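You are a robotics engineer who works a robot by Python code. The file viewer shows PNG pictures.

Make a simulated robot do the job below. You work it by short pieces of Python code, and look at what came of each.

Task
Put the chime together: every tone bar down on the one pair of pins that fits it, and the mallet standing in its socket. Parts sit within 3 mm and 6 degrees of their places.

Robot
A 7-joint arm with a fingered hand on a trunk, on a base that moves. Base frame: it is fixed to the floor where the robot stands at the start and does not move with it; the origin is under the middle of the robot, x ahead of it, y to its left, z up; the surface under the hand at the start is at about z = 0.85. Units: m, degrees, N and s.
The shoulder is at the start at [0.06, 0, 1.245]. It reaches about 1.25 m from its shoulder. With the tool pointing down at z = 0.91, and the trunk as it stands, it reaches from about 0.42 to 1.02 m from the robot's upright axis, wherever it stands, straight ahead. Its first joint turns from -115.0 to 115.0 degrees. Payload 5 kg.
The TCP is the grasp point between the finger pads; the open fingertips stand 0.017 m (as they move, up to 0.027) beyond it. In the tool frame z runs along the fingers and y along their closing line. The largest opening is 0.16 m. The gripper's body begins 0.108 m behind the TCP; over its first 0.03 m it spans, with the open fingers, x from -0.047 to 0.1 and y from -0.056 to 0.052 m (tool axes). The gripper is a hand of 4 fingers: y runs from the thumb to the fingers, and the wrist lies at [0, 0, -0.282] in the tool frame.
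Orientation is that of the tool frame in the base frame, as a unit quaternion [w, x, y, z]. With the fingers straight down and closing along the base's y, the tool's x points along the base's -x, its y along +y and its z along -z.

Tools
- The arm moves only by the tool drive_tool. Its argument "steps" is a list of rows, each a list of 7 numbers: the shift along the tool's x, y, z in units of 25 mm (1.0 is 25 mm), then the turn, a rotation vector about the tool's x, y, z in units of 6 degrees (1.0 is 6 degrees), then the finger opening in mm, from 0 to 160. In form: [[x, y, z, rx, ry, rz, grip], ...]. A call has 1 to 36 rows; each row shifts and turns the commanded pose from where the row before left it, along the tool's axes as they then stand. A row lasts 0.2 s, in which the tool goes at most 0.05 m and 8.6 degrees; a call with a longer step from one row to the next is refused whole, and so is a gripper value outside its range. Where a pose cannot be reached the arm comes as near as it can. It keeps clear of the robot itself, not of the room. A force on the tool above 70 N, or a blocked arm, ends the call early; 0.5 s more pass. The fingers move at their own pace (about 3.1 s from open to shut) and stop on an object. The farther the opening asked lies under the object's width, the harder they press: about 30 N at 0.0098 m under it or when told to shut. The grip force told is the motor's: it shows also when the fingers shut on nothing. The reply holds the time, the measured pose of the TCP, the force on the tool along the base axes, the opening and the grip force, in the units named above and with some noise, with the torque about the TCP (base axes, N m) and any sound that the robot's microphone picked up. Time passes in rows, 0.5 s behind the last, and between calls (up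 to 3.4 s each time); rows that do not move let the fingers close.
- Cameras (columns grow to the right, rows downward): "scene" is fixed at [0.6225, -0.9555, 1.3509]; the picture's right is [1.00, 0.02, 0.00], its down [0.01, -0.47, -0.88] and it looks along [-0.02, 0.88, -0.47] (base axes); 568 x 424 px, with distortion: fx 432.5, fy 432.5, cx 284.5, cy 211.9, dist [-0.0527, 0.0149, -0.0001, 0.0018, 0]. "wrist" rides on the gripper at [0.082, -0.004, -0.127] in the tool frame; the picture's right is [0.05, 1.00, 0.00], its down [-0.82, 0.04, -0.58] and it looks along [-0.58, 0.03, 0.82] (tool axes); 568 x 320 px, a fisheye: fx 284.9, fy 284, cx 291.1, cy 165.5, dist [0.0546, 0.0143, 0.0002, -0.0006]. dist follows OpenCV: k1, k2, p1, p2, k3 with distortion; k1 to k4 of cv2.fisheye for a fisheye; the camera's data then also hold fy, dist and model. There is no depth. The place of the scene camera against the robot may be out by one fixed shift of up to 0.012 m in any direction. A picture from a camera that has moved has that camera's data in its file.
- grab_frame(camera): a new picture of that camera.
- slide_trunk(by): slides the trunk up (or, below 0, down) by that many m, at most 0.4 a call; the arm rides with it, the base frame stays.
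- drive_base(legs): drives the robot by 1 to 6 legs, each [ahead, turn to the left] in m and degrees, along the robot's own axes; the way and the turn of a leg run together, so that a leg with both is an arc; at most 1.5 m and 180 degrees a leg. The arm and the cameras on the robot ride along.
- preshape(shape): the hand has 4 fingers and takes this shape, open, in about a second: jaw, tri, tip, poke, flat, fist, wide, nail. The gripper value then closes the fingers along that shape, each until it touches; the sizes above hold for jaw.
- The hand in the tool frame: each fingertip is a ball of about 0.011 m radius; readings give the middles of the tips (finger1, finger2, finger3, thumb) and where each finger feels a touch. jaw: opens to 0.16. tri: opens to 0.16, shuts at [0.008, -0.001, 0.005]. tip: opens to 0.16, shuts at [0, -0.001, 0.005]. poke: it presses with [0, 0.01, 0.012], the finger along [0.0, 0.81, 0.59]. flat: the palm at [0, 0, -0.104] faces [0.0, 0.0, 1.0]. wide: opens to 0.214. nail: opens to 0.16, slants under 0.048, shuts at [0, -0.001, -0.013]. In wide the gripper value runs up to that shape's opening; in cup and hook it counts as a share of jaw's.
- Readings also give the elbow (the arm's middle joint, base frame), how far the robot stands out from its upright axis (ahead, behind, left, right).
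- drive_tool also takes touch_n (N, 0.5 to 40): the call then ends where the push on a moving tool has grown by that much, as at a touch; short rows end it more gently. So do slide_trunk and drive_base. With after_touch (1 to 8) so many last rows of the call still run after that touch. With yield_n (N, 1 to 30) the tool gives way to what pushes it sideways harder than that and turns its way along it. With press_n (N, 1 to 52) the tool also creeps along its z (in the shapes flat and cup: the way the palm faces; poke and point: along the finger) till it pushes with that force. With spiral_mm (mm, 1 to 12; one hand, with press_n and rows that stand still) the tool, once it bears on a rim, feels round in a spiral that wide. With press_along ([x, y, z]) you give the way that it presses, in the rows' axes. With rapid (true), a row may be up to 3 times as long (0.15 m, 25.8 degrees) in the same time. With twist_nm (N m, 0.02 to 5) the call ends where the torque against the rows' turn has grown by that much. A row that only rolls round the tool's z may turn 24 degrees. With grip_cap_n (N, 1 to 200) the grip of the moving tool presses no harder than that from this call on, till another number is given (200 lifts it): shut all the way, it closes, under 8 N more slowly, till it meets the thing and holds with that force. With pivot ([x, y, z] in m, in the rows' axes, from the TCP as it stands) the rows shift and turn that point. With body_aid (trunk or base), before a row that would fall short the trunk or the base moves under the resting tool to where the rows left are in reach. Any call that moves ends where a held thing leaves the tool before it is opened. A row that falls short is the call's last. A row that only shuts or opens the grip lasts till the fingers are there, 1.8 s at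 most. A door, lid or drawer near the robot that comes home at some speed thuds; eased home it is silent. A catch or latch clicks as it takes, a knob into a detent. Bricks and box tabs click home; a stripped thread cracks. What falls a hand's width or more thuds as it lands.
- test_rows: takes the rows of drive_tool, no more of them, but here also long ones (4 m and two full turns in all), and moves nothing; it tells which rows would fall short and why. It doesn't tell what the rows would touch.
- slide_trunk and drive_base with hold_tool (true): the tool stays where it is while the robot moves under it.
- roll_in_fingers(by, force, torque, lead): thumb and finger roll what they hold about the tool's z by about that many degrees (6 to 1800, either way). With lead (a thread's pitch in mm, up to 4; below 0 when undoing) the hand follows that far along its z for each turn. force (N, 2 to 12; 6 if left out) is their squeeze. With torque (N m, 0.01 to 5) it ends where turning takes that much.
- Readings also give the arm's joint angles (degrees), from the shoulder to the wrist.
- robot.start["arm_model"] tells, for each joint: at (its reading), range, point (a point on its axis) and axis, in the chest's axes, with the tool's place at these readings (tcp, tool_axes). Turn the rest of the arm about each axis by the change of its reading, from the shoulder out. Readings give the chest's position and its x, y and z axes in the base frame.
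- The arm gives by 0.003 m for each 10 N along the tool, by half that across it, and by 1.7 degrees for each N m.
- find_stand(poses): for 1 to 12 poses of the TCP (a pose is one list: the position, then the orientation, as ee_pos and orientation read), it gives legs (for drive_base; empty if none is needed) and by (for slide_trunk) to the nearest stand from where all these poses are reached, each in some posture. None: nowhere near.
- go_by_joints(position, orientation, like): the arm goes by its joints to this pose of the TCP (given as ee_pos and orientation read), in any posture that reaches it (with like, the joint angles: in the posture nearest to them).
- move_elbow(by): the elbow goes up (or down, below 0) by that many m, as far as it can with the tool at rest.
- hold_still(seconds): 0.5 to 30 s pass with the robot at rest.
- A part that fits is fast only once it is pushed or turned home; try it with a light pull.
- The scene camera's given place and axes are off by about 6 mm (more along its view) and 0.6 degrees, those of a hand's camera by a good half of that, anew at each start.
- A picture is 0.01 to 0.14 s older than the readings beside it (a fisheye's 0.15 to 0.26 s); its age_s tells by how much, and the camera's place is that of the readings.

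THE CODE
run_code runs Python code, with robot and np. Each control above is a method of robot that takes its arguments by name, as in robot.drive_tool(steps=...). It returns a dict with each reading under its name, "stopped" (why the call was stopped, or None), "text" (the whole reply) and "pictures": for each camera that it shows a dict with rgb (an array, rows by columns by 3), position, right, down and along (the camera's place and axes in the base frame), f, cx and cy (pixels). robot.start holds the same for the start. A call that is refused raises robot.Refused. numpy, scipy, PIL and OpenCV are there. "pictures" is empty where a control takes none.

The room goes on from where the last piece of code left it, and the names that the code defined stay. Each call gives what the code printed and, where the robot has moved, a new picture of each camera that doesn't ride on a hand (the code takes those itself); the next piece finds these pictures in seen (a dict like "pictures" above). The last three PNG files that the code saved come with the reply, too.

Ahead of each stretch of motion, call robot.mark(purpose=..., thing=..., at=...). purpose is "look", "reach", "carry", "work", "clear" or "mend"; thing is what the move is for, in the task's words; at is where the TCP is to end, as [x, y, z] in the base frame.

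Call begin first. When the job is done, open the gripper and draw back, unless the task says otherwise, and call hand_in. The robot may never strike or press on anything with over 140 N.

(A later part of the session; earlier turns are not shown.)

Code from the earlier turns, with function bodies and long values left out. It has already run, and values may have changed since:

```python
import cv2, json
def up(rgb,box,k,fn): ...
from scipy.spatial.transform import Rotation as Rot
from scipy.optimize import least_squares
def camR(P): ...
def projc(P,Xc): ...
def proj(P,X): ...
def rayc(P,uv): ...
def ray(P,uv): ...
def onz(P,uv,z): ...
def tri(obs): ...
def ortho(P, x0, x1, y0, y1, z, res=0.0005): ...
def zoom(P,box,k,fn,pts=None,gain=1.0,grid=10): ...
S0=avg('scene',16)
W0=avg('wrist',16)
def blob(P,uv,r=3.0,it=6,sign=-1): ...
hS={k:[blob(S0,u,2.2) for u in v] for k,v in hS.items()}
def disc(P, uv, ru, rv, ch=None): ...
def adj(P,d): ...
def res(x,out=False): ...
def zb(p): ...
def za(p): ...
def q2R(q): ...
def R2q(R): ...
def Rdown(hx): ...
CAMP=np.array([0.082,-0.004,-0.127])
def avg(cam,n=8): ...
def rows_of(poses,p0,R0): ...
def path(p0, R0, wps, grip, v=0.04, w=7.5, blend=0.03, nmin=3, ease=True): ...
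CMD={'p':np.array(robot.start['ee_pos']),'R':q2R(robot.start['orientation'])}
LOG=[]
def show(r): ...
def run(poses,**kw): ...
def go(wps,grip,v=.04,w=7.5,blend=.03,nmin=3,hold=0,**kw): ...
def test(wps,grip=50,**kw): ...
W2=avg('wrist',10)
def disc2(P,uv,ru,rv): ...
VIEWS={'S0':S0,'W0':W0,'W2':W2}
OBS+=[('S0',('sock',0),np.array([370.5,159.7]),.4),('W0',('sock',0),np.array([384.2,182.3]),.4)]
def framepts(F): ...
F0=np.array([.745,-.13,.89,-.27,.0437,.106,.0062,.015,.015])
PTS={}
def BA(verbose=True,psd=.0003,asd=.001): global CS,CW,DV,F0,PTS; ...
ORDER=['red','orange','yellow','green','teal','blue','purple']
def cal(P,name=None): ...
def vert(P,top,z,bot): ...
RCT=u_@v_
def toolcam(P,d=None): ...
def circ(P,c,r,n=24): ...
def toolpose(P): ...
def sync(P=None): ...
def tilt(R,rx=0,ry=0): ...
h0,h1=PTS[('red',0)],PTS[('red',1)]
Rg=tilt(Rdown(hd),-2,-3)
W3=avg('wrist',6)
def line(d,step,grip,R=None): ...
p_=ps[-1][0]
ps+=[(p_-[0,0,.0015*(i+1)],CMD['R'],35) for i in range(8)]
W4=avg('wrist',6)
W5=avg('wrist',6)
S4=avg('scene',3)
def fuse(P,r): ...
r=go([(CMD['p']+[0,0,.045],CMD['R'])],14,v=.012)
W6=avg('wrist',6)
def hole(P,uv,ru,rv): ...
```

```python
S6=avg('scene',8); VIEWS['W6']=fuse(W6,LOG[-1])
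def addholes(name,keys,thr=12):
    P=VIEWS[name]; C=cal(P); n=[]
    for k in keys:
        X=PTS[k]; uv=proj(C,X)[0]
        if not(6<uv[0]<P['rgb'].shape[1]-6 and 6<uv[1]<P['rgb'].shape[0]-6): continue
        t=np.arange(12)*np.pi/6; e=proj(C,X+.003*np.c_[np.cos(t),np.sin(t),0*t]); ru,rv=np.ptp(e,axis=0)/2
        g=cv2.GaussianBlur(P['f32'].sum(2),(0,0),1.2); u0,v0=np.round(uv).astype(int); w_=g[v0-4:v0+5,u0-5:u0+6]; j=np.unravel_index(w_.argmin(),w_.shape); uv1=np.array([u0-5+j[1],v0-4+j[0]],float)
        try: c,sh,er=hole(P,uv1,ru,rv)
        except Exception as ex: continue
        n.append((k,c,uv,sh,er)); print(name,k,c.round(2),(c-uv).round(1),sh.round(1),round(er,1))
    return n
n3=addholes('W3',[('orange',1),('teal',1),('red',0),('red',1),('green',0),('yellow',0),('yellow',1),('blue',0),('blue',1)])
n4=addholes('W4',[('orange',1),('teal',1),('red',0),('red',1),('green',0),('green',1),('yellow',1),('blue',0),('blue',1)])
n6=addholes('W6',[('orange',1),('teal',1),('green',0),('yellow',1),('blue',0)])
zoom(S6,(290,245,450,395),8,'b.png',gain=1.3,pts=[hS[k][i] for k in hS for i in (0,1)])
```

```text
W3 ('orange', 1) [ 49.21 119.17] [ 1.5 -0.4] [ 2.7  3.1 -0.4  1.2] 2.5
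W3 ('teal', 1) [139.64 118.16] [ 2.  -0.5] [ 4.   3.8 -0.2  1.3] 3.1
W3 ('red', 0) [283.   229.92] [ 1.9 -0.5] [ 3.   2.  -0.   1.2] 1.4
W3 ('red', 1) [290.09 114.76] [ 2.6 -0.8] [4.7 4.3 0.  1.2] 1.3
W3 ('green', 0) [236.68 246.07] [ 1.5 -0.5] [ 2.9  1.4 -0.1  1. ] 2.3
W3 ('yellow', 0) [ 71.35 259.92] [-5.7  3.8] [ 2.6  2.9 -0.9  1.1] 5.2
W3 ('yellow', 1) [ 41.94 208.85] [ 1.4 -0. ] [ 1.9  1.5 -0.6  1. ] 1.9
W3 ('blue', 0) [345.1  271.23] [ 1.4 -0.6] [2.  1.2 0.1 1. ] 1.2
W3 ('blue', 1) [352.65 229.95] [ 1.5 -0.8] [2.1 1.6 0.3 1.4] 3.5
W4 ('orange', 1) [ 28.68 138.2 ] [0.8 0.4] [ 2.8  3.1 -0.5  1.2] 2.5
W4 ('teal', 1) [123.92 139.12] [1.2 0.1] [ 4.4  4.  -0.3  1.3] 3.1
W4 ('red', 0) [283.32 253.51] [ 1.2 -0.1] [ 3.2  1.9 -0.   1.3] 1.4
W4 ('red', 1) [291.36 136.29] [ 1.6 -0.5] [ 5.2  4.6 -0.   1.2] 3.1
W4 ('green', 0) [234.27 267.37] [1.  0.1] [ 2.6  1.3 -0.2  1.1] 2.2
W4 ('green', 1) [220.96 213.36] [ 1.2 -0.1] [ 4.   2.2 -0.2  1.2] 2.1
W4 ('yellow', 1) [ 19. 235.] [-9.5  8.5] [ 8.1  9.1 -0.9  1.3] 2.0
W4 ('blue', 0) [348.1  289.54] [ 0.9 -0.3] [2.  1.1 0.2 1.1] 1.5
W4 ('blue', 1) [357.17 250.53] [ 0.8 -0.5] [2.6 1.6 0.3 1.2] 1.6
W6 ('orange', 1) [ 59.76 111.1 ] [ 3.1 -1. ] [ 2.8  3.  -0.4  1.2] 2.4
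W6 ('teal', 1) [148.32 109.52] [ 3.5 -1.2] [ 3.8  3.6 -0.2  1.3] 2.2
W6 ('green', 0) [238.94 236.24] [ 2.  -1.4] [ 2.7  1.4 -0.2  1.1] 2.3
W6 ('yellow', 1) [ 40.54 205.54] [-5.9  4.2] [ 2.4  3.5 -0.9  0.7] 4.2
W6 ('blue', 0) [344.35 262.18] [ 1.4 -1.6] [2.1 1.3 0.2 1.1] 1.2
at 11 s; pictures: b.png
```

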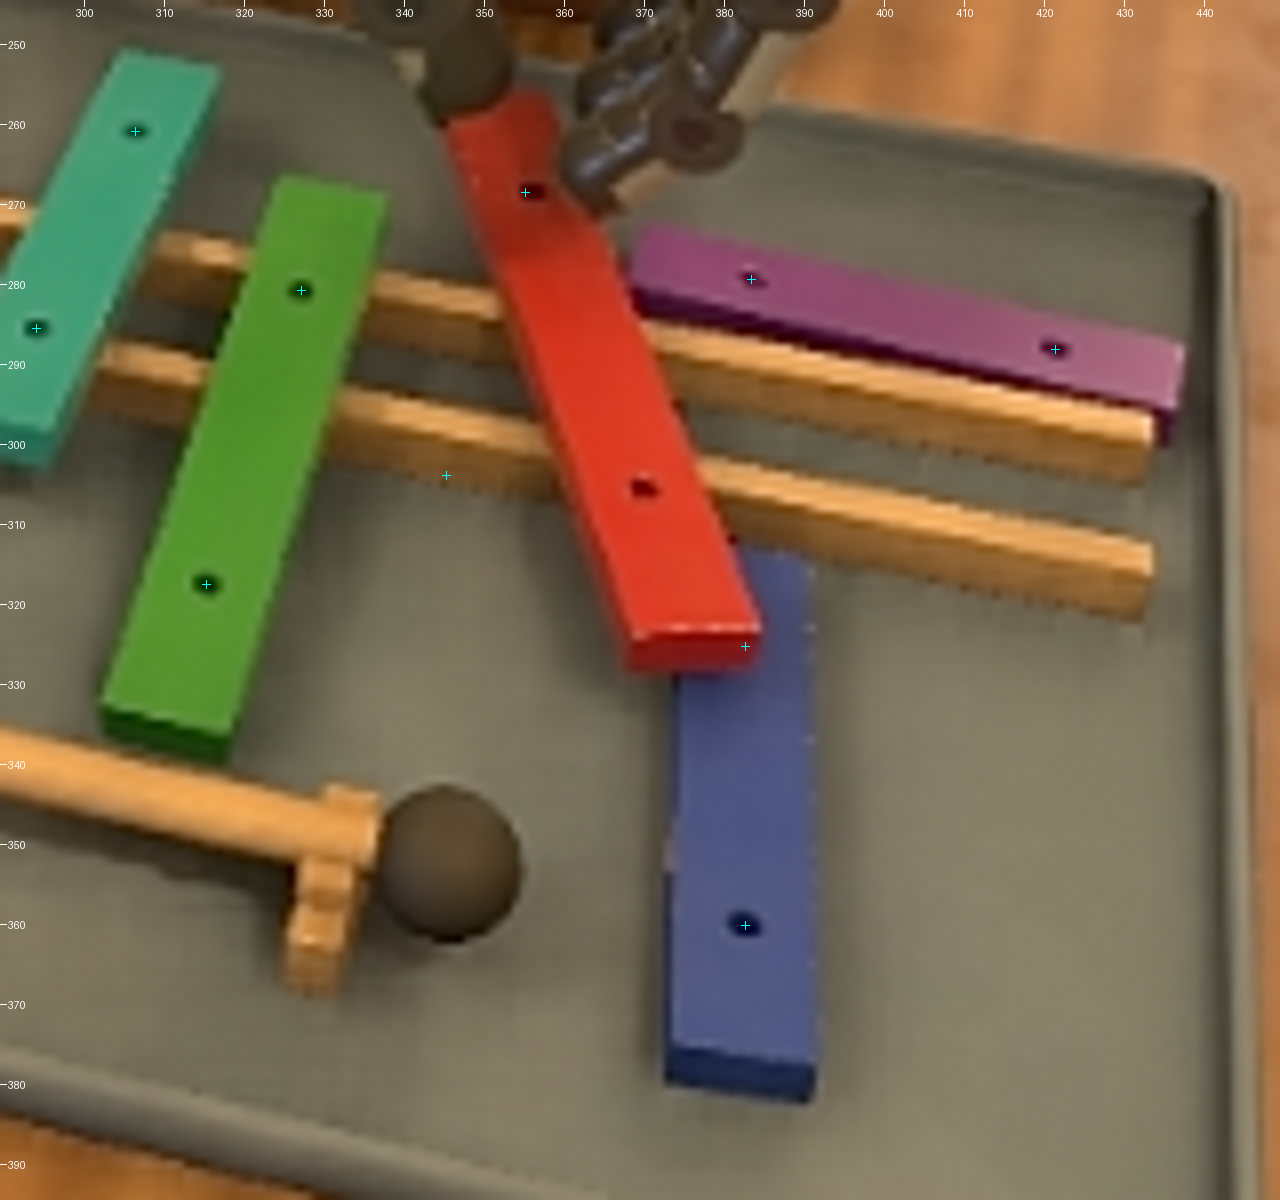

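```python
for nm,n in (('W3',n3),('W4',n4),('W6',n6)):
    for k,c,uv,sh,er in n:
        if er<3.6 and abs(sh[2])<.8: OBS.append((nm,k,c,.2))
EXTRA=lambda pt,x:[(pt[('red',0)][2]-.8815)/.0008]
def BA(verbose=True,psd=.0006,asd=.002):
    global F0,CW,CS,PTS,DV
    fp=framepts(F0); names=sorted({o[1] for o in OBS if o[1] not in fp},key=str); wv=[k for k in VIEWS if k[0]=='W']
    for n in names:
        if n not in PTS:
            ob=[(cal(VIEWS[o[0]]),o[2]) for o in OBS if o[1]==n]; PTS[n]=tri(ob)[0] if len(ob)>1 else onz(ob[0][0],ob[0][1],.88)[0]
    nF=len(F0); by={v:[o for o in OBS if o[0]==v] for v in VIEWS}
    def unpack(x):
        dv={k:x[12+nF+6*i:18+nF+6*i] for i,k in enumerate(wv)}; X=x[12+nF+6*len(wv):].reshape(-1,3); pt=dict(zip(names,X)); pt.update(framepts(x[12:12+nF])); return dv,pt
    def res(x,det=False):
        dv,pt=unpack(x); r=[x[:3]/.008,x[3:6]/.008,x[6:9]/.003,x[9:12]/.005,[(x[20]-.016)/.005]]; D={}
        tc=RCT.T@(-CAMP)
        for k in wv: r+=[(dv[k][:3]+np.cross(dv[k][3:],tc))/psd,dv[k][3:]/asd]
        for v,ob in by.items():
            if not ob: continue
            P=adj(VIEWS[v],x[:6]) if v[0]=='S' else adj(VIEWS[v],x[6:12]+dv[v])
            e=proj(P,np.array([pt[o[1]] for o in ob]))-np.array([o[2] for o in ob]); D[v]=[(o[1],ee.round(2).tolist()) for o,ee in zip(ob,e)]
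            r.append((e/np.array([o[3] for o in ob])[:,None]).ravel())
        z=lambda k,i:pt[(k,i)][2]
        r.append(np.array([z('red',0)-z('red',1),z('teal',0)-z('teal',1),z('orange',0)-z('orange',1),z('red',0)-z('teal',0),z('red',0)-z('orange',0),z('blue',0)-z('blue',1),z('purple',0)-z('purple',1),z('blue',0)-z('purple',0)])/.00015)
        r.append([(np.linalg.norm(pt[(k,0)]-pt[(k,1)])-(x[17]-x[18]*i))/.0001 for i,k in enumerate(ORDER)]); r.append(EXTRA(pt,x))
        if det: return D
        return np.concatenate(r)
    x0=np.r_[CS,CW,F0,np.concatenate([DV.get(k,np.zeros(6)) for k in wv]),np.array([PTS[n] for n in names]).ravel()]
    s=least_squares(res,x0,x_scale=.001,loss='soft_l1',f_scale=2,max_nfev=30); x=s.x; DV,pt=unpack(x); PTS.update(pt); CS=x[:6];CW=x[6:12];F0=x[12:12+nF]
    sd=np.sqrt(np.diag(np.linalg.pinv(s.jac.T@s.jac)))
    print('cost',s.cost,len(s.fun),'\nCS',CS,'\nCW',CW,'sd',sd[6:12],'\nF',F0*1e3,'sd',sd[12:12+nF]*1e3)
    for k in DV: print(k,(DV[k]*1e3).round(2))
    if verbose:
        for v,d in res(x,True).items(): print(v,[q for q in d if np.hypot(*q[1])>.5])
BA()
for k in ORDER: print(k,PTS[(k,0)],PTS[(k,1)],np.linalg.norm(PTS[(k,0)]-PTS[(k,1)]))
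S1=cal(S0); zr=PTS[('red',0)][2]; zf=PTS[('blue',0)][2]
print('thick',vert(S1,zb((816,1064)),zf,zb((812,1103))),vert(S1,zb((478,621)),zr,zb((472,660))),vert(S1,za((826,620)),zr,za((822,668))))
Wc=cal(VIEWS['W4'],'W4'); print(vert(Wc,(267.5,56.3),zr,(268.5,48)),vert(Wc,(325.8,58.5),zr,(323,50.7)))
print(onz(Wc,[(267.5,56.3),(325.8,58.5)],zr))
a=onz(cal(S6),blob(S6,(369.8,305.4),2.2),zr)[0]; b=onz(cal(S6),blob(S6,(356,268.3),2.0),zr)[0]; b2=onz(cal(VIEWS['W6'],'W6'),hole(W6,(293.6,104.6),4.6,4.4)[0],zr)[0]; print(a,b,b2,np.linalg.norm(a-b))
# rails
print('rails',onz(Wc,[(255,160.5),(255,173),(255,210.5),(255,220)],zr-.011))
print('rails W2',onz(cal(VIEWS['W2'],'W2'),[(265,91),(265,102.5),(265,139),(265,149),(330,94.5),(330,106.3),(40,95),(40,104.5)],zr-.011))
```

```text
cost 20.44102250912883 257 
CS [-0.0074 -0.0049  0.0074 -0.0014  0.0012 -0.0141] 
CW [-0.0004  0.0034  0.0069  0.0007 -0.0023 -0.0041] sd [0.001  0.0011 0.0011 0.002  0.0029 0.0036] 
F [ 746.1945 -126.6924  894.1183 -267.6942   42.062   105.1397    6.088    15.2313   16.    ] sd [0.9003 0.9412 1.0135 4.585  0.1552 0.52   0.0673 0.3897 5.    ]
W0 [ 0.07  0.23 -0.07  0.32 -0.3   0.3 ]
W2 [ 1.24  0.19  0.5   0.06  0.39 -2.14]
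W3 [-0.36 -0.25  0.27 -0.29 -0.63  0.04]
W4 [ 0.12 -0.36  0.29  0.94  0.43  1.21]
W6 [-0.8   0.33 -0.97 -0.68 -0.23 -0.22]
S0 []
W0 []
W2 []
W3 []
W4 []
W6 []
red [ 0.7068 -0.3842  0.8817] [ 0.735  -0.2829  0.8817] 0.10515334134998577
orange [ 0.5469 -0.3363  0.8817] [ 0.5737 -0.2409  0.8817] 0.09905091145528935
yellow [ 0.4488 -0.4047  0.8713] [ 0.4814 -0.318   0.8794] 0.0929637836560739
green [ 0.6564 -0.4094  0.8727] [ 0.6798 -0.3266  0.885 ] 0.08686295618641605
teal [ 0.6214 -0.3389  0.8817] [ 0.6445 -0.2615  0.8817] 0.08076847203814154
blue [ 0.752  -0.4919  0.8677] [ 0.7645 -0.4182  0.8677] 0.0746964743069345
purple [ 0.7873 -0.2955  0.8678] [ 0.8518 -0.319   0.8678] 0.0686306388295214
thick [0.0098] [0.0102] [0.0115]
[0.014] [0.0123]
[[ 0.7338 -0.2393  0.8817]
 [ 0.7586 -0.2459  0.8817]]
[ 0.7472 -0.387   0.8817] [ 0.7365 -0.2824  0.8817] [ 0.7367 -0.2824  0.8817] 0.10517934250525211
rails [[ 0.7092 -0.3015  0.8707]
 [ 0.7064 -0.3108  0.8707]
 [ 0.6963 -0.3436  0.8707]
 [ 0.6933 -0.3534  0.8707]]
rails W2 [[ 0.7075 -0.301   0.8707]
 [ 0.705  -0.3107  0.8707]
 [ 0.696  -0.3439  0.8707]
 [ 0.6933 -0.3538  0.8707]
 [ 0.7577 -0.315   0.8707]
 [ 0.7561 -0.3252  0.8707]
 [ 0.4886 -0.2404  0.8707]
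 [ 0.4814 -0.249   0.8707]]
at 11 s; pictures: none, as the robot has not moved
```

```python
ra=np.array([0.7472,-0.387,zr]); rb=np.array([0.7366,-0.2824,zr]); c=(ra+rb)/2; ax=(rb-ra)/np.linalg.norm(rb-ra); hd=np.degrees(np.arctan2(ax[1],ax[0]))
Rg=Rdown(hd-5); g=c-ax*.0025; g[2]=zr+.005-.004
print(hd,g)
robot.mark(purpose='mend',thing='red tone bar',at=[float(v) for v in g])
r=go([(np.array([g[0],g[1],0.945]),Rg)],40,v=.025)
r=robot.preshape(shape='tip'); print(r['text'])
W7=avg('wrist',4); zoom(W7,(0,0,568,320),2,'a.png',grid=20,gain=1.3)
```

```text
95.7865102720596 [ 0.7422 -0.3372  0.8827]
{'stopped': None, 'time_s': 12.8, 'ee_pos': [0.7404, -0.3375, 0.9439], 'orientation': [-0.001, 0.702, 0.712, 0.0], 'contact_force': [0.5, 0.0, -0.1], 'moment': [0.0, 0.01, -0.02], 'finger_gap': 0.0404, 'gripper_force': 0.0, 'joint angles': [26.1, 50.2, -0.3, 86.3, 0.3, 43.4, -27.4]}
   ['fingertips: [[0.0301, 0.0298, 0.006], [-0.0005, 0.0315, 0.0058], [-0.0299, 0.0309, 0.0063], [0.0, -0.033, 0.0041]]', "joints allow a turn about the tool's z of: [240.0, -180.0]"]
   err mm [-1.8 -0.3 -1.1] deg [0.08 0.08 0.02]
time_s: 13.7
ee_pos: [0.7402, -0.3379, 0.9441]
orientation: [0.0, 0.703, 0.711, 0.001]
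contact_force: [0.6, -1.0, -0.2]
moment: [0.0, 0.03, 0.01]
finger_gap: 0.1601
gripper_force: 0.0
shape: tip
fingertips: [[0.0298, 0.1224, -0.0123], [0.0, 0.0887, 0.0075], [-0.0297, 0.1181, -0.0089], [-0.0007, -0.0904, 0.0059]]
joint angles: [26.1, 50.2, -0.3, 86.4, 0.3, 43.3, -27.3]
elbow: [0.4277, -0.1806, 1.5305]
trunk travel left (down, up): [-0.6, 0.39]
robot x, y, heading: [-0.0035, -0.0006, -0.3]
stands out: [0.877, 0.31, 0.35, 0.4]
chest position: [-0.0002, -0.0003, 1.2454]
chest axes: [[1.0, 0.0, -0.0001], [0.0, 1.0, 0.0001], [0.0001, -0.0001, 1.0]]
at 14 s; pictures: scene, a.png
```

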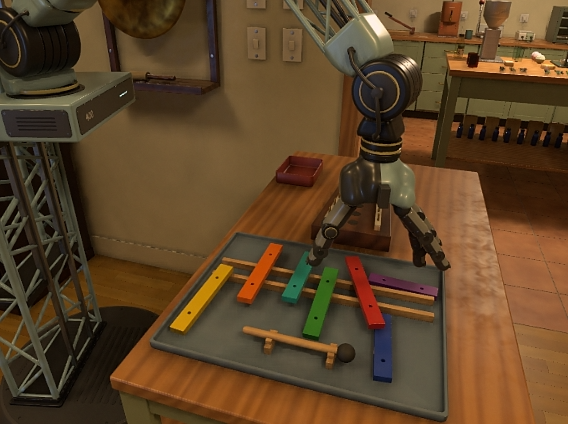

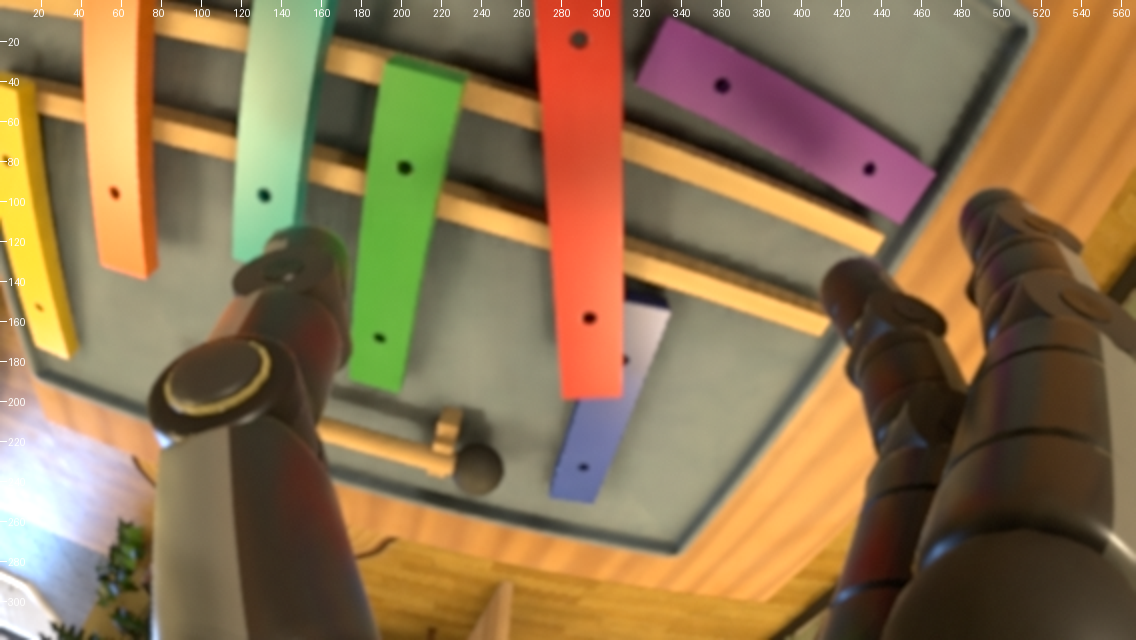

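```python
def posecam(P,p,R):
    Q=dict(P); Q['position']=p+R@CAMP; Q['right'],Q['down'],Q['along']=(R@RCT).T; return adj(Q,CW)
VIEWS['W7']=fuse(W7,r)
n7=addholes('W7',[('orange',0),('teal',0),('green',0),('green',1),('yellow',0),('blue',0),('purple',0),('purple',1)])
for k,c_,uv,sh,er in n7:
    if er<4 and abs(sh[2])<.8: OBS.append(('W7',k,c_,.2))
BA()
Wc=cal(VIEWS['W7'],'W7'); zr=PTS[('red',0)][2]
ra=onz(Wc,hole(W7,(294.3,158.7),3.4,3)[0],zr)[0]; rb=onz(Wc,hole(W7,(289,19.3),4.4,4.4)[0],zr)[0]; print(ra,rb,np.linalg.norm(ra-rb))
def pose_of(name):
    Q=adj(VIEWS[name],DV[name]); return toolpose(Q)
print(pose_of('W7'),CMD)
CMD['p']=pose_of('W7')[0]
c=(ra+rb)/2; g=c-ax*.0025+Rg[:,1]*.001; g[2]=zr+.005-.004
ps=path(CMD['p'],CMD['R'],[(g+[0,0,.024],Rg)],33,v=.0035)
r=run(ps)
W8=avg('wrist',4); zoom(W8,(0,0,568,320),2,'a.png',grid=20,gain=1.3,pts=proj(posecam(W8,CMD['p'],CMD['R']),[ra,rb]))
```

```text
W7 ('orange', 0) [56.96 96.06] [-0.8 -0.2] [ 2.2  2.7 -0.3  1.2] 2.8
W7 ('teal', 0) [131.79  97.29] [-1.1 -0.2] [ 3.   3.1 -0.2  1.3] 1.8
W7 ('green', 0) [189.39 168.54] [-0.9 -0.2] [ 2.5  2.  -0.3  1.2] 1.2
W7 ('green', 1) [201.95  83.44] [-1.4 -0. ] [ 3.6  3.3 -0.1  1.1] 2.5
W7 ('yellow', 0) [ 19.16 153.28] [-0.5 -0.2] [ 1.6  1.6 -0.6  1. ] 1.8
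W7 ('blue', 0) [291.35 233.18] [-0.9 -0.5] [2.2 1.5 0.  1.2] 1.0
W7 ('purple', 0) [360.62  42.36] [-1.4 -0.7] [ 3.8  3.7 -0.   1.2] 1.8
W7 ('purple', 1) [434.27  84.04] [-1.1 -0.7] [2.8 3.  0.1 1.3] 1.7
cost 22.130346950492218 279 
CS [-0.0091 -0.0047  0.0072 -0.0012  0.003  -0.0128] 
CW [-0.0003  0.0038  0.0071  0.0005 -0.0039 -0.0024] sd [0.0009 0.001  0.001  0.0018 0.0027 0.0031] 
F [ 746.2059 -127.0464  894.1535 -269.9675   42.0583  105.0953    6.0819   15.2324   16.    ] sd [0.8487 0.8803 1.0061 4.1373 0.1433 0.4543 0.0565 0.389  5.    ]
W0 [ 0.01  0.21 -0.09  0.62 -0.16  0.39]
W2 [ 1.06  0.13  0.5   0.03  0.36 -2.47]
W3 [-0.5  -0.24  0.31 -0.13 -0.8  -0.09]
W4 [-0.04 -0.33  0.32  1.18  0.31  1.14]
W6 [-0.93  0.35 -0.94 -0.49 -0.41 -0.31]
W7 [ 0.51  0.04 -0.06 -0.86  0.12  0.65]
S0 []
W0 []
W2 []
W3 []
W4 []
W6 []
W7 []
[ 0.7467 -0.3875  0.8817] [ 0.7364 -0.283   0.8817] 0.10502265674513905
(array([ 0.7414, -0.337 ,  0.9451]), array([[-0.0122,  0.9999,  0.0008],
       [ 0.9999,  0.0122,  0.0008],
       [ 0.0008,  0.0008, -1.    ]])) {'p': array([ 0.7422, -0.3372,  0.945 ]), 'R': array([[-0.0137,  0.9999,  0.    ],
       [ 0.9999,  0.0137,  0.    ],
       [ 0.    ,  0.    , -1.    ]])}
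{'stopped': None, 'time_s': 19.1, 'ee_pos': [0.7431, -0.339, 0.906], 'orientation': [0.0, 0.703, 0.711, 0.001], 'contact_force': [0.1, -0.7, -0.1], 'moment': [0.0, -0.02, 0.01], 'finger_gap': 0.0337, 'gripper_force': 0.1, 'joint angles': [26.2, 53.4, -0.3, 85.6, 0.3, 40.9, -27.3]}
   ['fingertips: [[0.0305, 0.1253, -0.0144], [0.0003, 0.0258, 0.0061], [-0.03, 0.1247, -0.0154], [-0.0001, -0.0289, 0.0042]]', "joints allow a turn about the tool's z of: [240.0, -180.0]"]
   err mm [ 0.3 -1.3 -0.7] deg [ 0.08 -0.08 -0.14]
at 19 s; pictures: scene, a.png
```

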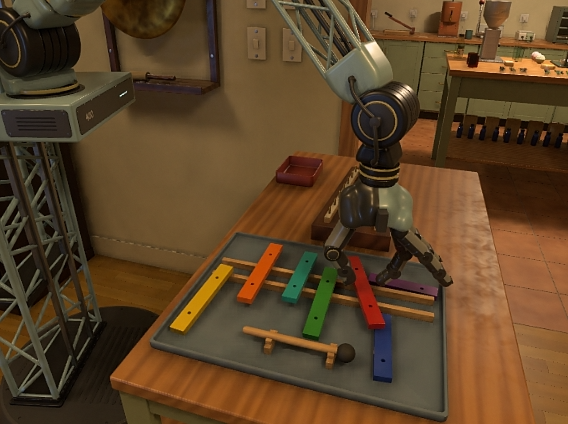

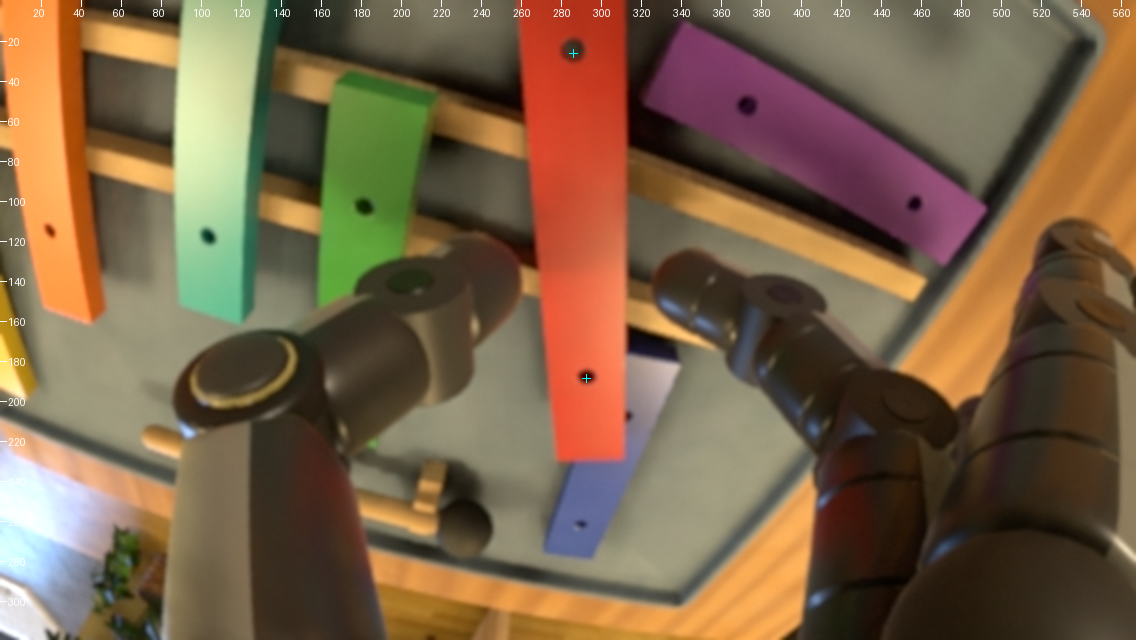

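```python
ps=line([0,0.0008,-.016],.004,33); p_=ps[-1][0]; ps+=[(p_-[0,0,.002*(i+1)],CMD['R'],33) for i in range(4)]
r=run(ps,touch_n=3)
if not r['stopped']:
    r=run([(CMD['p'].copy(),CMD['R'],12)]*3,grip_cap_n=20)
W9=avg('wrist',4); zoom(W9,(100,0,468,280),3,'a.png',grid=20,gain=1.3,pts=proj(posecam(W9,CMD['p'],CMD['R']),[ra,rb]))
S9=avg('scene',3); zoom(S9,(310,225,440,345),9,'c.png',gain=1.8)
```

```text
{'stopped': None, 'time_s': 21.2, 'ee_pos': [0.7422, -0.338, 0.8827], 'orientation': [0.0, 0.703, 0.711, 0.001], 'contact_force': [0.2, 0.1, 0.9], 'moment': [0.01, -0.04, -0.03], 'finger_gap': 0.0336, 'gripper_force': 0.1, 'joint angles': [26.1, 55.4, -0.3, 85.2, 0.3, 39.3, -27.2]}
   ['fingertips: [[0.0305, 0.1253, -0.0144], [0.0003, 0.0258, 0.0061], [-0.03, 0.1247, -0.0154], [-0.0001, -0.0289, 0.0042]]', 'touch: [-, [0.0075, 0.0298, 0.0131], -, -]', "joints allow a turn about the tool's z of: [240.0, -180.0]"]
   err mm [-0.6 -1.1 -0. ] deg [ 0.08 -0.08 -0.14]
{'stopped': None, 'time_s': 22.9, 'ee_pos': [0.7421, -0.3379, 0.8823], 'orientation': [0.0, 0.703, 0.711, 0.001], 'contact_force': [-0.1, 0.1, 0.1], 'moment': [0.01, -0.02, -0.02], 'finger_gap': 0.022, 'gripper_force': 19.9, 'joint angles': [26.1, 55.4, -0.3, 85.2, 0.3, 39.3, -27.2]}
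   ['mean force: [-0.13, -0.01, 0.19]', 'fingertips: [[0.0301, 0.1028, 0.0004], [0.0002, 0.02, 0.0064], [-0.0298, 0.1019, 0.0018], [-0.0003, -0.0228, 0.0028]]', 'touch: [-, [0.0001, 0.0126, 0.0058], -, [0.0002, -0.014, 0.0047]]', "joints allow a turn about the tool's z of: [240.0, -180.0]"]
   err mm [-0.7 -1.  -0.4] deg [ 0.08 -0.08 -0.14]
at 23 s; pictures: scene, a.png, c.png
```

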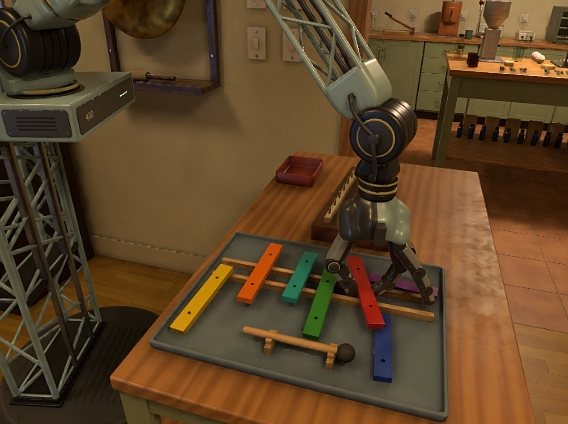

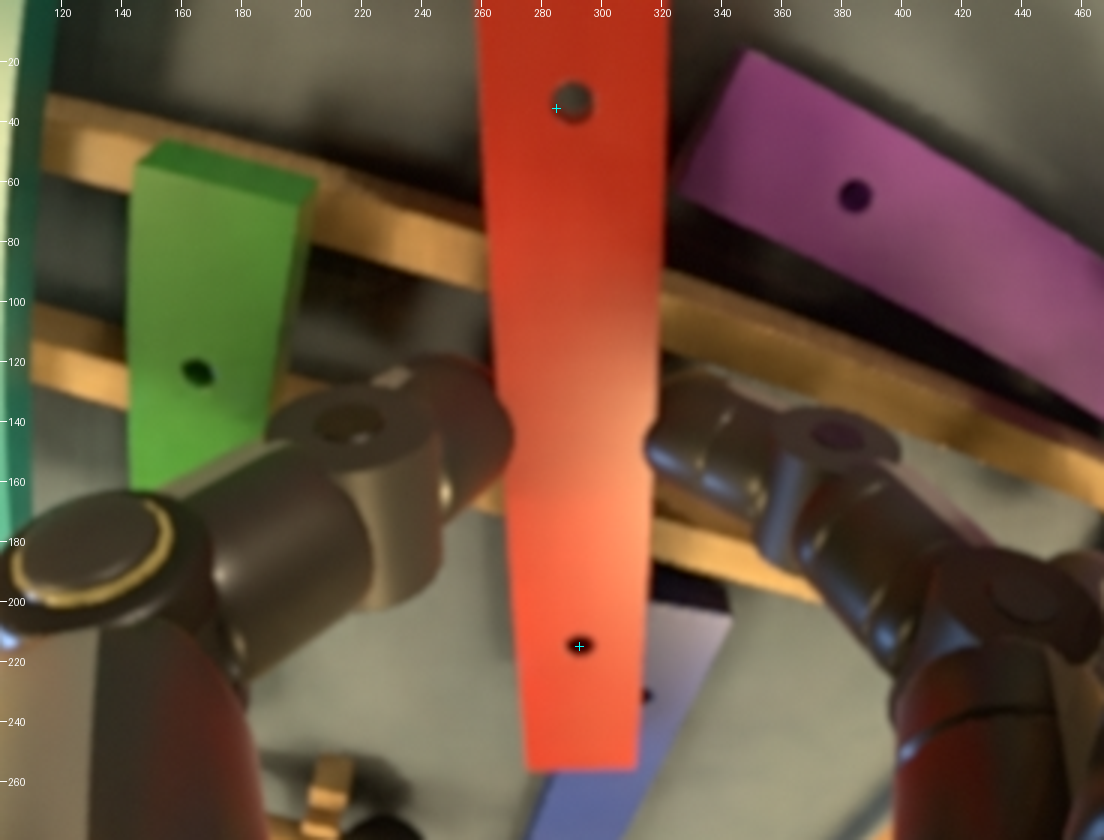

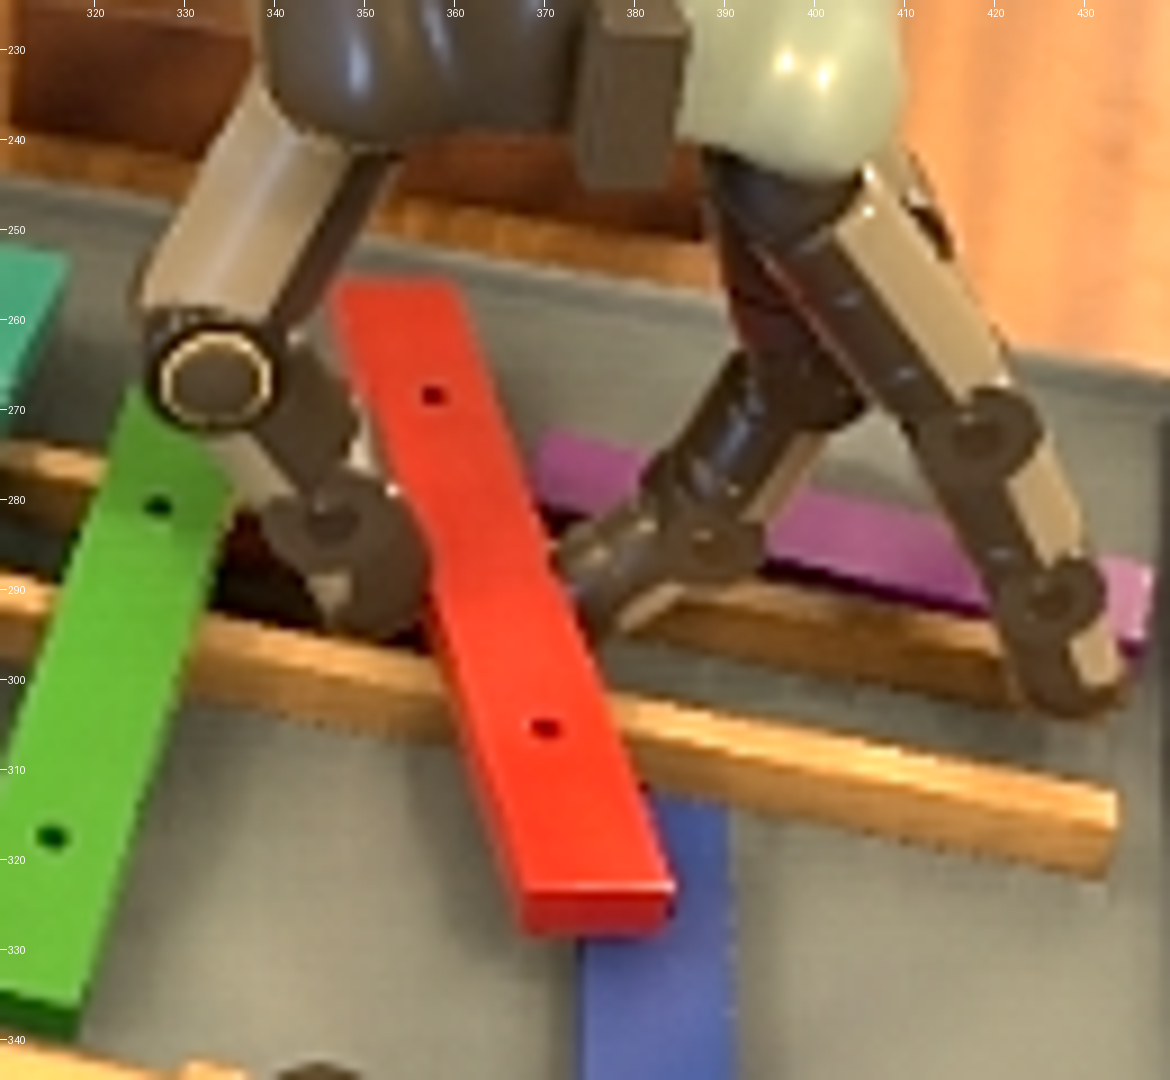

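```python
robot.mark(purpose='carry',thing='red tone bar',at=[0.746,-0.127,0.93])
r=go([(CMD['p']+[0,0,.035],CMD['R'])],12,v=.007,hold=3)
W10=avg('wrist',6); zoom(W10,(100,0,468,280),3,'a.png',grid=20,gain=1.3)
S10=avg('scene',3); zoom(S10,(310,205,440,345),8,'c.png',gain=1.8)
for P in (W9,W10): print(hole(P,(290.5,33.7),7,7),hole(P,(292.5,214.5),4.3,3))
```

```text
{'stopped': None, 'time_s': 25.0, 'ee_pos': [0.7439, -0.3373, 0.9175], 'orientation': [0.001, 0.703, 0.711, 0.0], 'contact_force': [-0.3, 0.2, -1.5], 'moment': [-0.02, 0.01, 0.01], 'finger_gap': 0.022, 'gripper_force': 19.9, 'joint angles': [26.1, 52.5, -0.3, 85.8, 0.3, 41.6, -27.2]}
   ['mean force: [-0.29, -0.21, -1.29]', 'fingertips: [[0.0303, 0.0953, 0.0044], [0.0002, 0.02, 0.0064], [-0.0297, 0.0952, 0.0038], [-0.0003, -0.0228, 0.0028]]', 'touch: [-, [0.0, 0.012, 0.0061], -, [0.0013, -0.014, 0.003]]', "joints allow a turn about the tool's z of: [240.0, -180.0]"]
   err mm [ 1.1 -0.4 -0.2] deg [-0.08 -0.08 -0.14]
(array([290.7873,  34.0132]), array([6.9739, 7.2211, 0.0197, 1.0912]), np.float64(3.609707755676583)) (array([292.8934, 214.6887]), array([4.2748, 3.0252, 0.0059, 1.2719]), np.float64(1.7686741105505221))
(array([292.0992,  37.7   ]), array([4.8884, 2.3717, 0.4092, 1.1618]), np.float64(6.32987995053693)) (array([292.7658, 215.1391]), array([4.2619, 3.2252, 0.031 , 1.2362]), np.float64(2.336652334142363))
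at 25 s; pictures: scene, a.png, c.png
```

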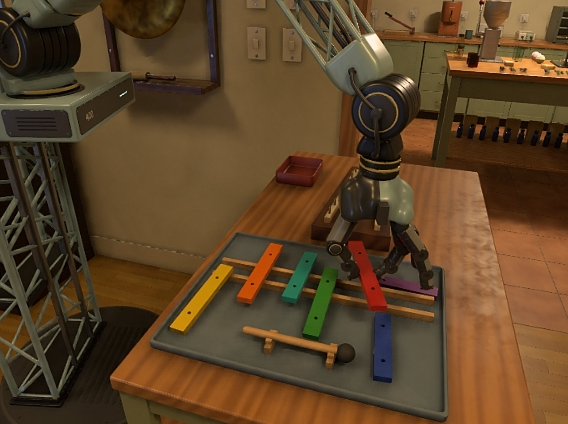

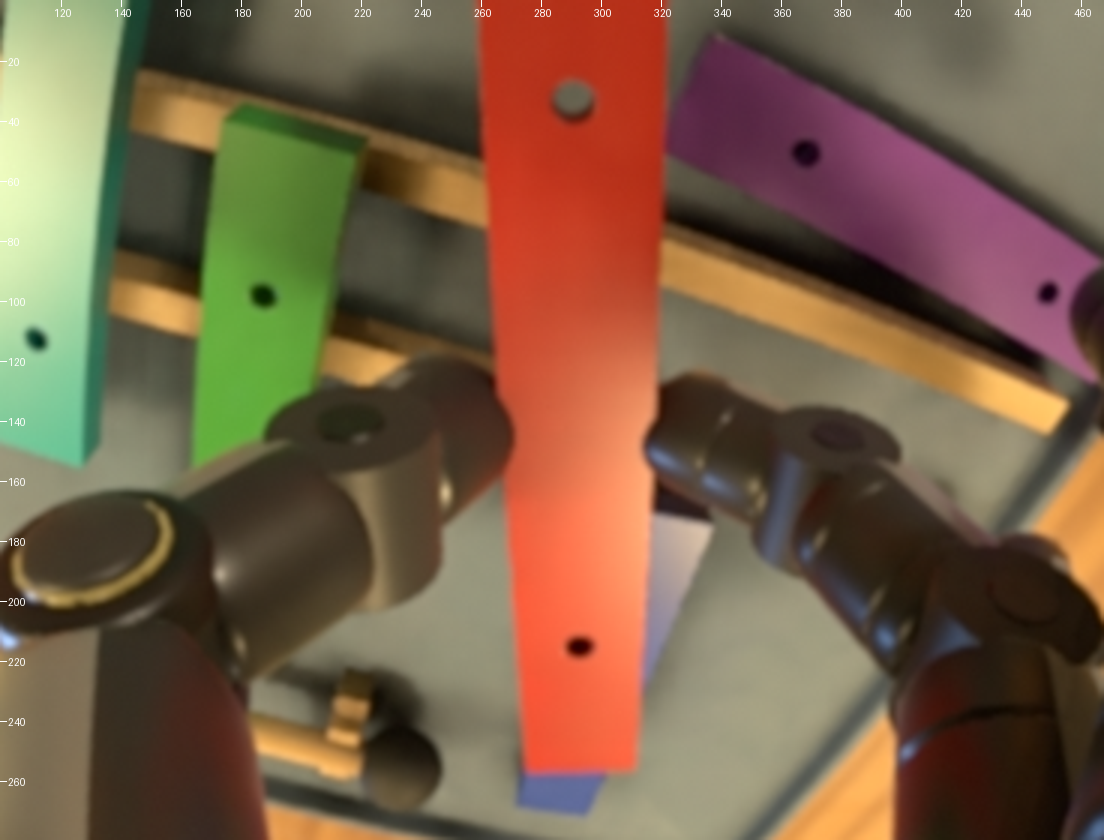

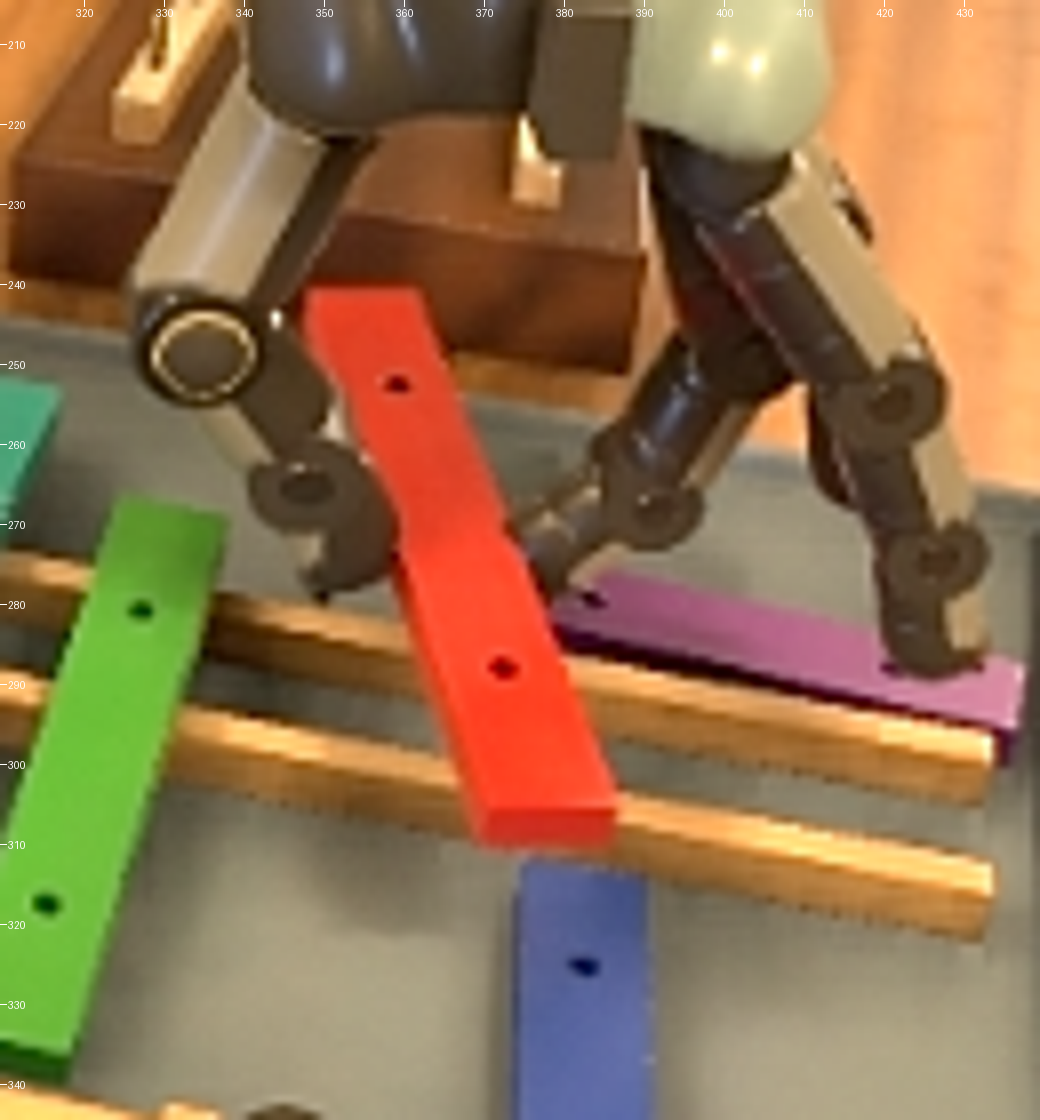

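```python
from scipy.ndimage import map_coordinates
LEN={k:.190-.011*i for i,k in enumerate(ORDER)}; SP={k:.1050-.00608*i for i,k in enumerate(ORDER)}; BW=.026; BT=.011; HR=.00305
def samp(P,uv): return np.stack([map_coordinates(P['f32'][...,c],[uv[...,1],uv[...,0]],order=3,mode='nearest') for c in range(3)],-1)
def edges(P,uv,nrm,span=5,inner=3.5):
    # uv: predicted edge points, nrm: image normals pointing away from the face; gives offset of the first strong step
    t=np.arange(-span-inner,span+inner+.01,.25); C=samp(P,uv[:,None]+t[None,:,None]*nrm[:,None]); G=np.linalg.norm(np.gradient(C,.25,axis=1),axis=2)
    out=np.full(len(uv),np.nan); st=np.zeros(len(uv))
    for i in range(len(uv)):
        g=G[i]; m=np.abs(t)<=span; j=np.argmax(np.where(m,g,0)); 
        if abs(t[j])>=span-.01: continue
        w=np.clip(g-.5*g[j],0,None); a=j;b=j
        while a>0 and w[a-1]>0: a-=1
        while b<len(t)-1 and w[b+1]>0: b+=1
        out[i]=(w[a:b+1]*t[a:b+1]).sum()/w[a:b+1].sum(); st[i]=g[j]
    return out,st
def barmodel(k,skip=.016,xg=0):
    L=LEN[k]; X=[];N=[];T=[]
    for x in np.arange(-L/2+.004,L/2-.003,.003):
        if abs(x-xg)>skip:
            for s in (-1,1): X.append([x,s*BW/2,0]); N.append([0,s,0]); T.append(0)
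    for y in np.linspace(-.009,.009,7):
        X.append([-L/2,y,0]); N.append([-1,0,0]); T.append(1)
    for s in (-1,1):
        for a in np.arange(16)*np.pi/8:
            X.append([s*SP[k]/2+HR*np.cos(a),HR*np.sin(a),0]); N.append([-np.cos(a),-np.sin(a),0]); T.append(2 if s>0 else 3)
    return np.array(X,float),np.array(N,float),np.array(T)
def fitbar(P,k,x0,C=None,fn=None,skip=.018,prior=None,verbose=True):
    # pose of the top face centre in the frame of camera C (tool frame by default); bar z points down like the tool's
    C=toolcam(P) if C is None else C; X,N,T=barmodel(k,skip); x=np.r_[x0[:6],0,0,0].astype(float)
    def W(x,X): return X@Rot.from_rotvec(x[3:6]).as_matrix().T+x[:3]
    for it,span in enumerate((6,4,2.5,2,2)):
        uv=proj(C,W(x,X)); n=proj(C,W(x,X+N*1e-4))-uv; tg=proj(C,W(x,X+np.cross(N,[0,0,1])*1e-4))-uv; tg/=np.linalg.norm(tg,axis=1)[:,None]
        nn=np.c_[tg[:,1],-tg[:,0]]; nn*=np.sign((nn*n).sum(1))[:,None]
        o,st=edges(P,uv,nn,span); ok=np.isfinite(o)&(st>4)&(uv[:,0]>4)&(uv[:,1]>3)&(uv[:,0]<563)&(uv[:,1]<316)
        if it<2: ok&=T<2 if it==0 else True
        tgt=uv+nn*np.nan_to_num(o)[:,None]
        def f(x):
            e=((proj(C,W(x,X))-tgt)*nn).sum(1)+np.where(T==2,x[6],0)+np.where(T==3,x[7],0)+np.where(T<2,x[8],0)
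            pr=(x[:6]-x0[:6])/(np.array([.01,.01,.003,.03,.05,.1]) if prior is None else prior)
            return np.r_[e[ok]/.25,pr,x[6:8]/.5,(x[8]-EB)/.03]
        s=least_squares(f,x,x_scale=[.001]*3+[.01]*3+[1]*3,loss='cauchy',f_scale=1.5); x=s.x
    e=s.fun[:ok.sum()]*.25
    if verbose: print(k,'pos mm',(x[:3]*1e3).round(2),'rot deg',np.degrees(x[3:6]).round(2),'bias',x[6:].round(2),'n',ok.sum(),'med',np.median(np.abs(e)).round(3),[round(float(np.sqrt(np.mean(e[T[ok]==t]**2))),2) if (T[ok]==t).any() else None for t in range(4)])
    if fn: zoom(P,(180,0,420,290),4,fn,pts=proj(C,W(x,X))[ok],grid=20,gain=1.2)
    return x
EB=0.
b9=fitbar(W9,'red',np.array([.003,-.001,.001,0,0,-.04])); b10=fitbar(W10,'red',b9,fn='a.png')
def frameaxes():
    fa=F0[3]; return np.array([np.cos(fa),np.sin(fa),0]),np.array([-np.sin(fa),np.cos(fa),0])
def target(i,b,h,flip=False,F=None):
    # tool pose that puts the bar (pose b in the tool) over pair i with its underside h above the rails
    F=F0 if F is None else F; fp=framepts(F); c=(fp[('pinA',i)]+fp[('pinB',i)])/2+[0,0,h+BT]
    RB=Rdown(np.degrees(F[3])+(0 if flip else 180)); R=RB@Rot.from_rotvec(b[3:6]).as_matrix().T
    return c-R@b[:3],R
bl=b10.copy(); bl[3:5]=0
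pt,Rt=target(0,bl,.040); bx,ay=frameaxes(); way=pt-ay*.030; print(pt,way)
wps=[(CMD['p']+[0,.01,.04],CMD['R']@Rot.from_rotvec([0,0,-.1]).as_matrix()),(way+[0,-.04,.005],Rt@Rot.from_rotvec([0,0,.12]).as_matrix()),(way,Rt)]
test(wps,12,v=.03,w=6)
r=go(wps,12,v=.03,w=6)
W11=avg('wrist',8); VIEWS['W11']=fuse(W11,r); fp=framepts(F0)
zoom(W11,(0,0,568,320),3,'b.png',grid=20,gain=1.3,pts=proj(cal(VIEWS['W11']),list(fp.values())))
b11=fitbar(W11,'red',b10)
```

```text
red pos mm [2.57 0.02 0.21] rot deg [ 0.63  0.08 -3.61] bias [0.16 0.6  0.16] n 121 med 0.108 [0.18, 0.16, 0.19, 0.09]
red pos mm [2.86 0.   0.29] rot deg [ 1.03 -0.68 -3.57] bias [0.41 0.52 0.  ] n 121 med 0.112 [0.2, 0.07, 0.34, 0.12]
[ 0.7489 -0.128   0.9607] [ 0.7409 -0.1569  0.9607]
15 every row is in reach
fingertips at the last pose, as now bent (base frame): [[0.743, -0.057, 0.957], [0.747, -0.138, 0.955], [0.8, -0.077, 0.957], [0.733, -0.179, 0.958]]
{'stopped': None, 'time_s': 28.5, 'ee_pos': [0.7403, -0.1582, 0.9603], 'orientation': [0.002, 0.167, 0.986, 0.003], 'contact_force': [0.5, -0.1, -2.3], 'moment': [0.01, 0.01, 0.01], 'finger_gap': 0.022, 'gripper_force': 20.4, 'joint angles': [24.9, 45.0, 16.4, 97.6, -17.7, 39.8, -70.3]}
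   ['fingertips: [[0.0303, 0.0953, 0.0044], [0.0002, 0.02, 0.0064], [-0.0297, 0.0952, 0.0038], [-0.0003, -0.0228, 0.0028]]', 'touch: [-, [0.0, 0.0122, 0.0064], -, [0.0007, -0.0149, 0.004]]', "joints allow a turn about the tool's z of: [300.0, -130.0]"]
   err mm [-0.6 -1.3 -0.4] deg [ 0.3  -0.28 -0.18]
red pos mm [ 2.78  0.11 -0.01] rot deg [ 0.83 -0.35 -3.4 ] bias [ 0.19  0.48 -0.31] n 120 med 0.143 [0.89, 0.1, 0.34, 0.19]
at 28 s; pictures: scene, a.png, b.png
```

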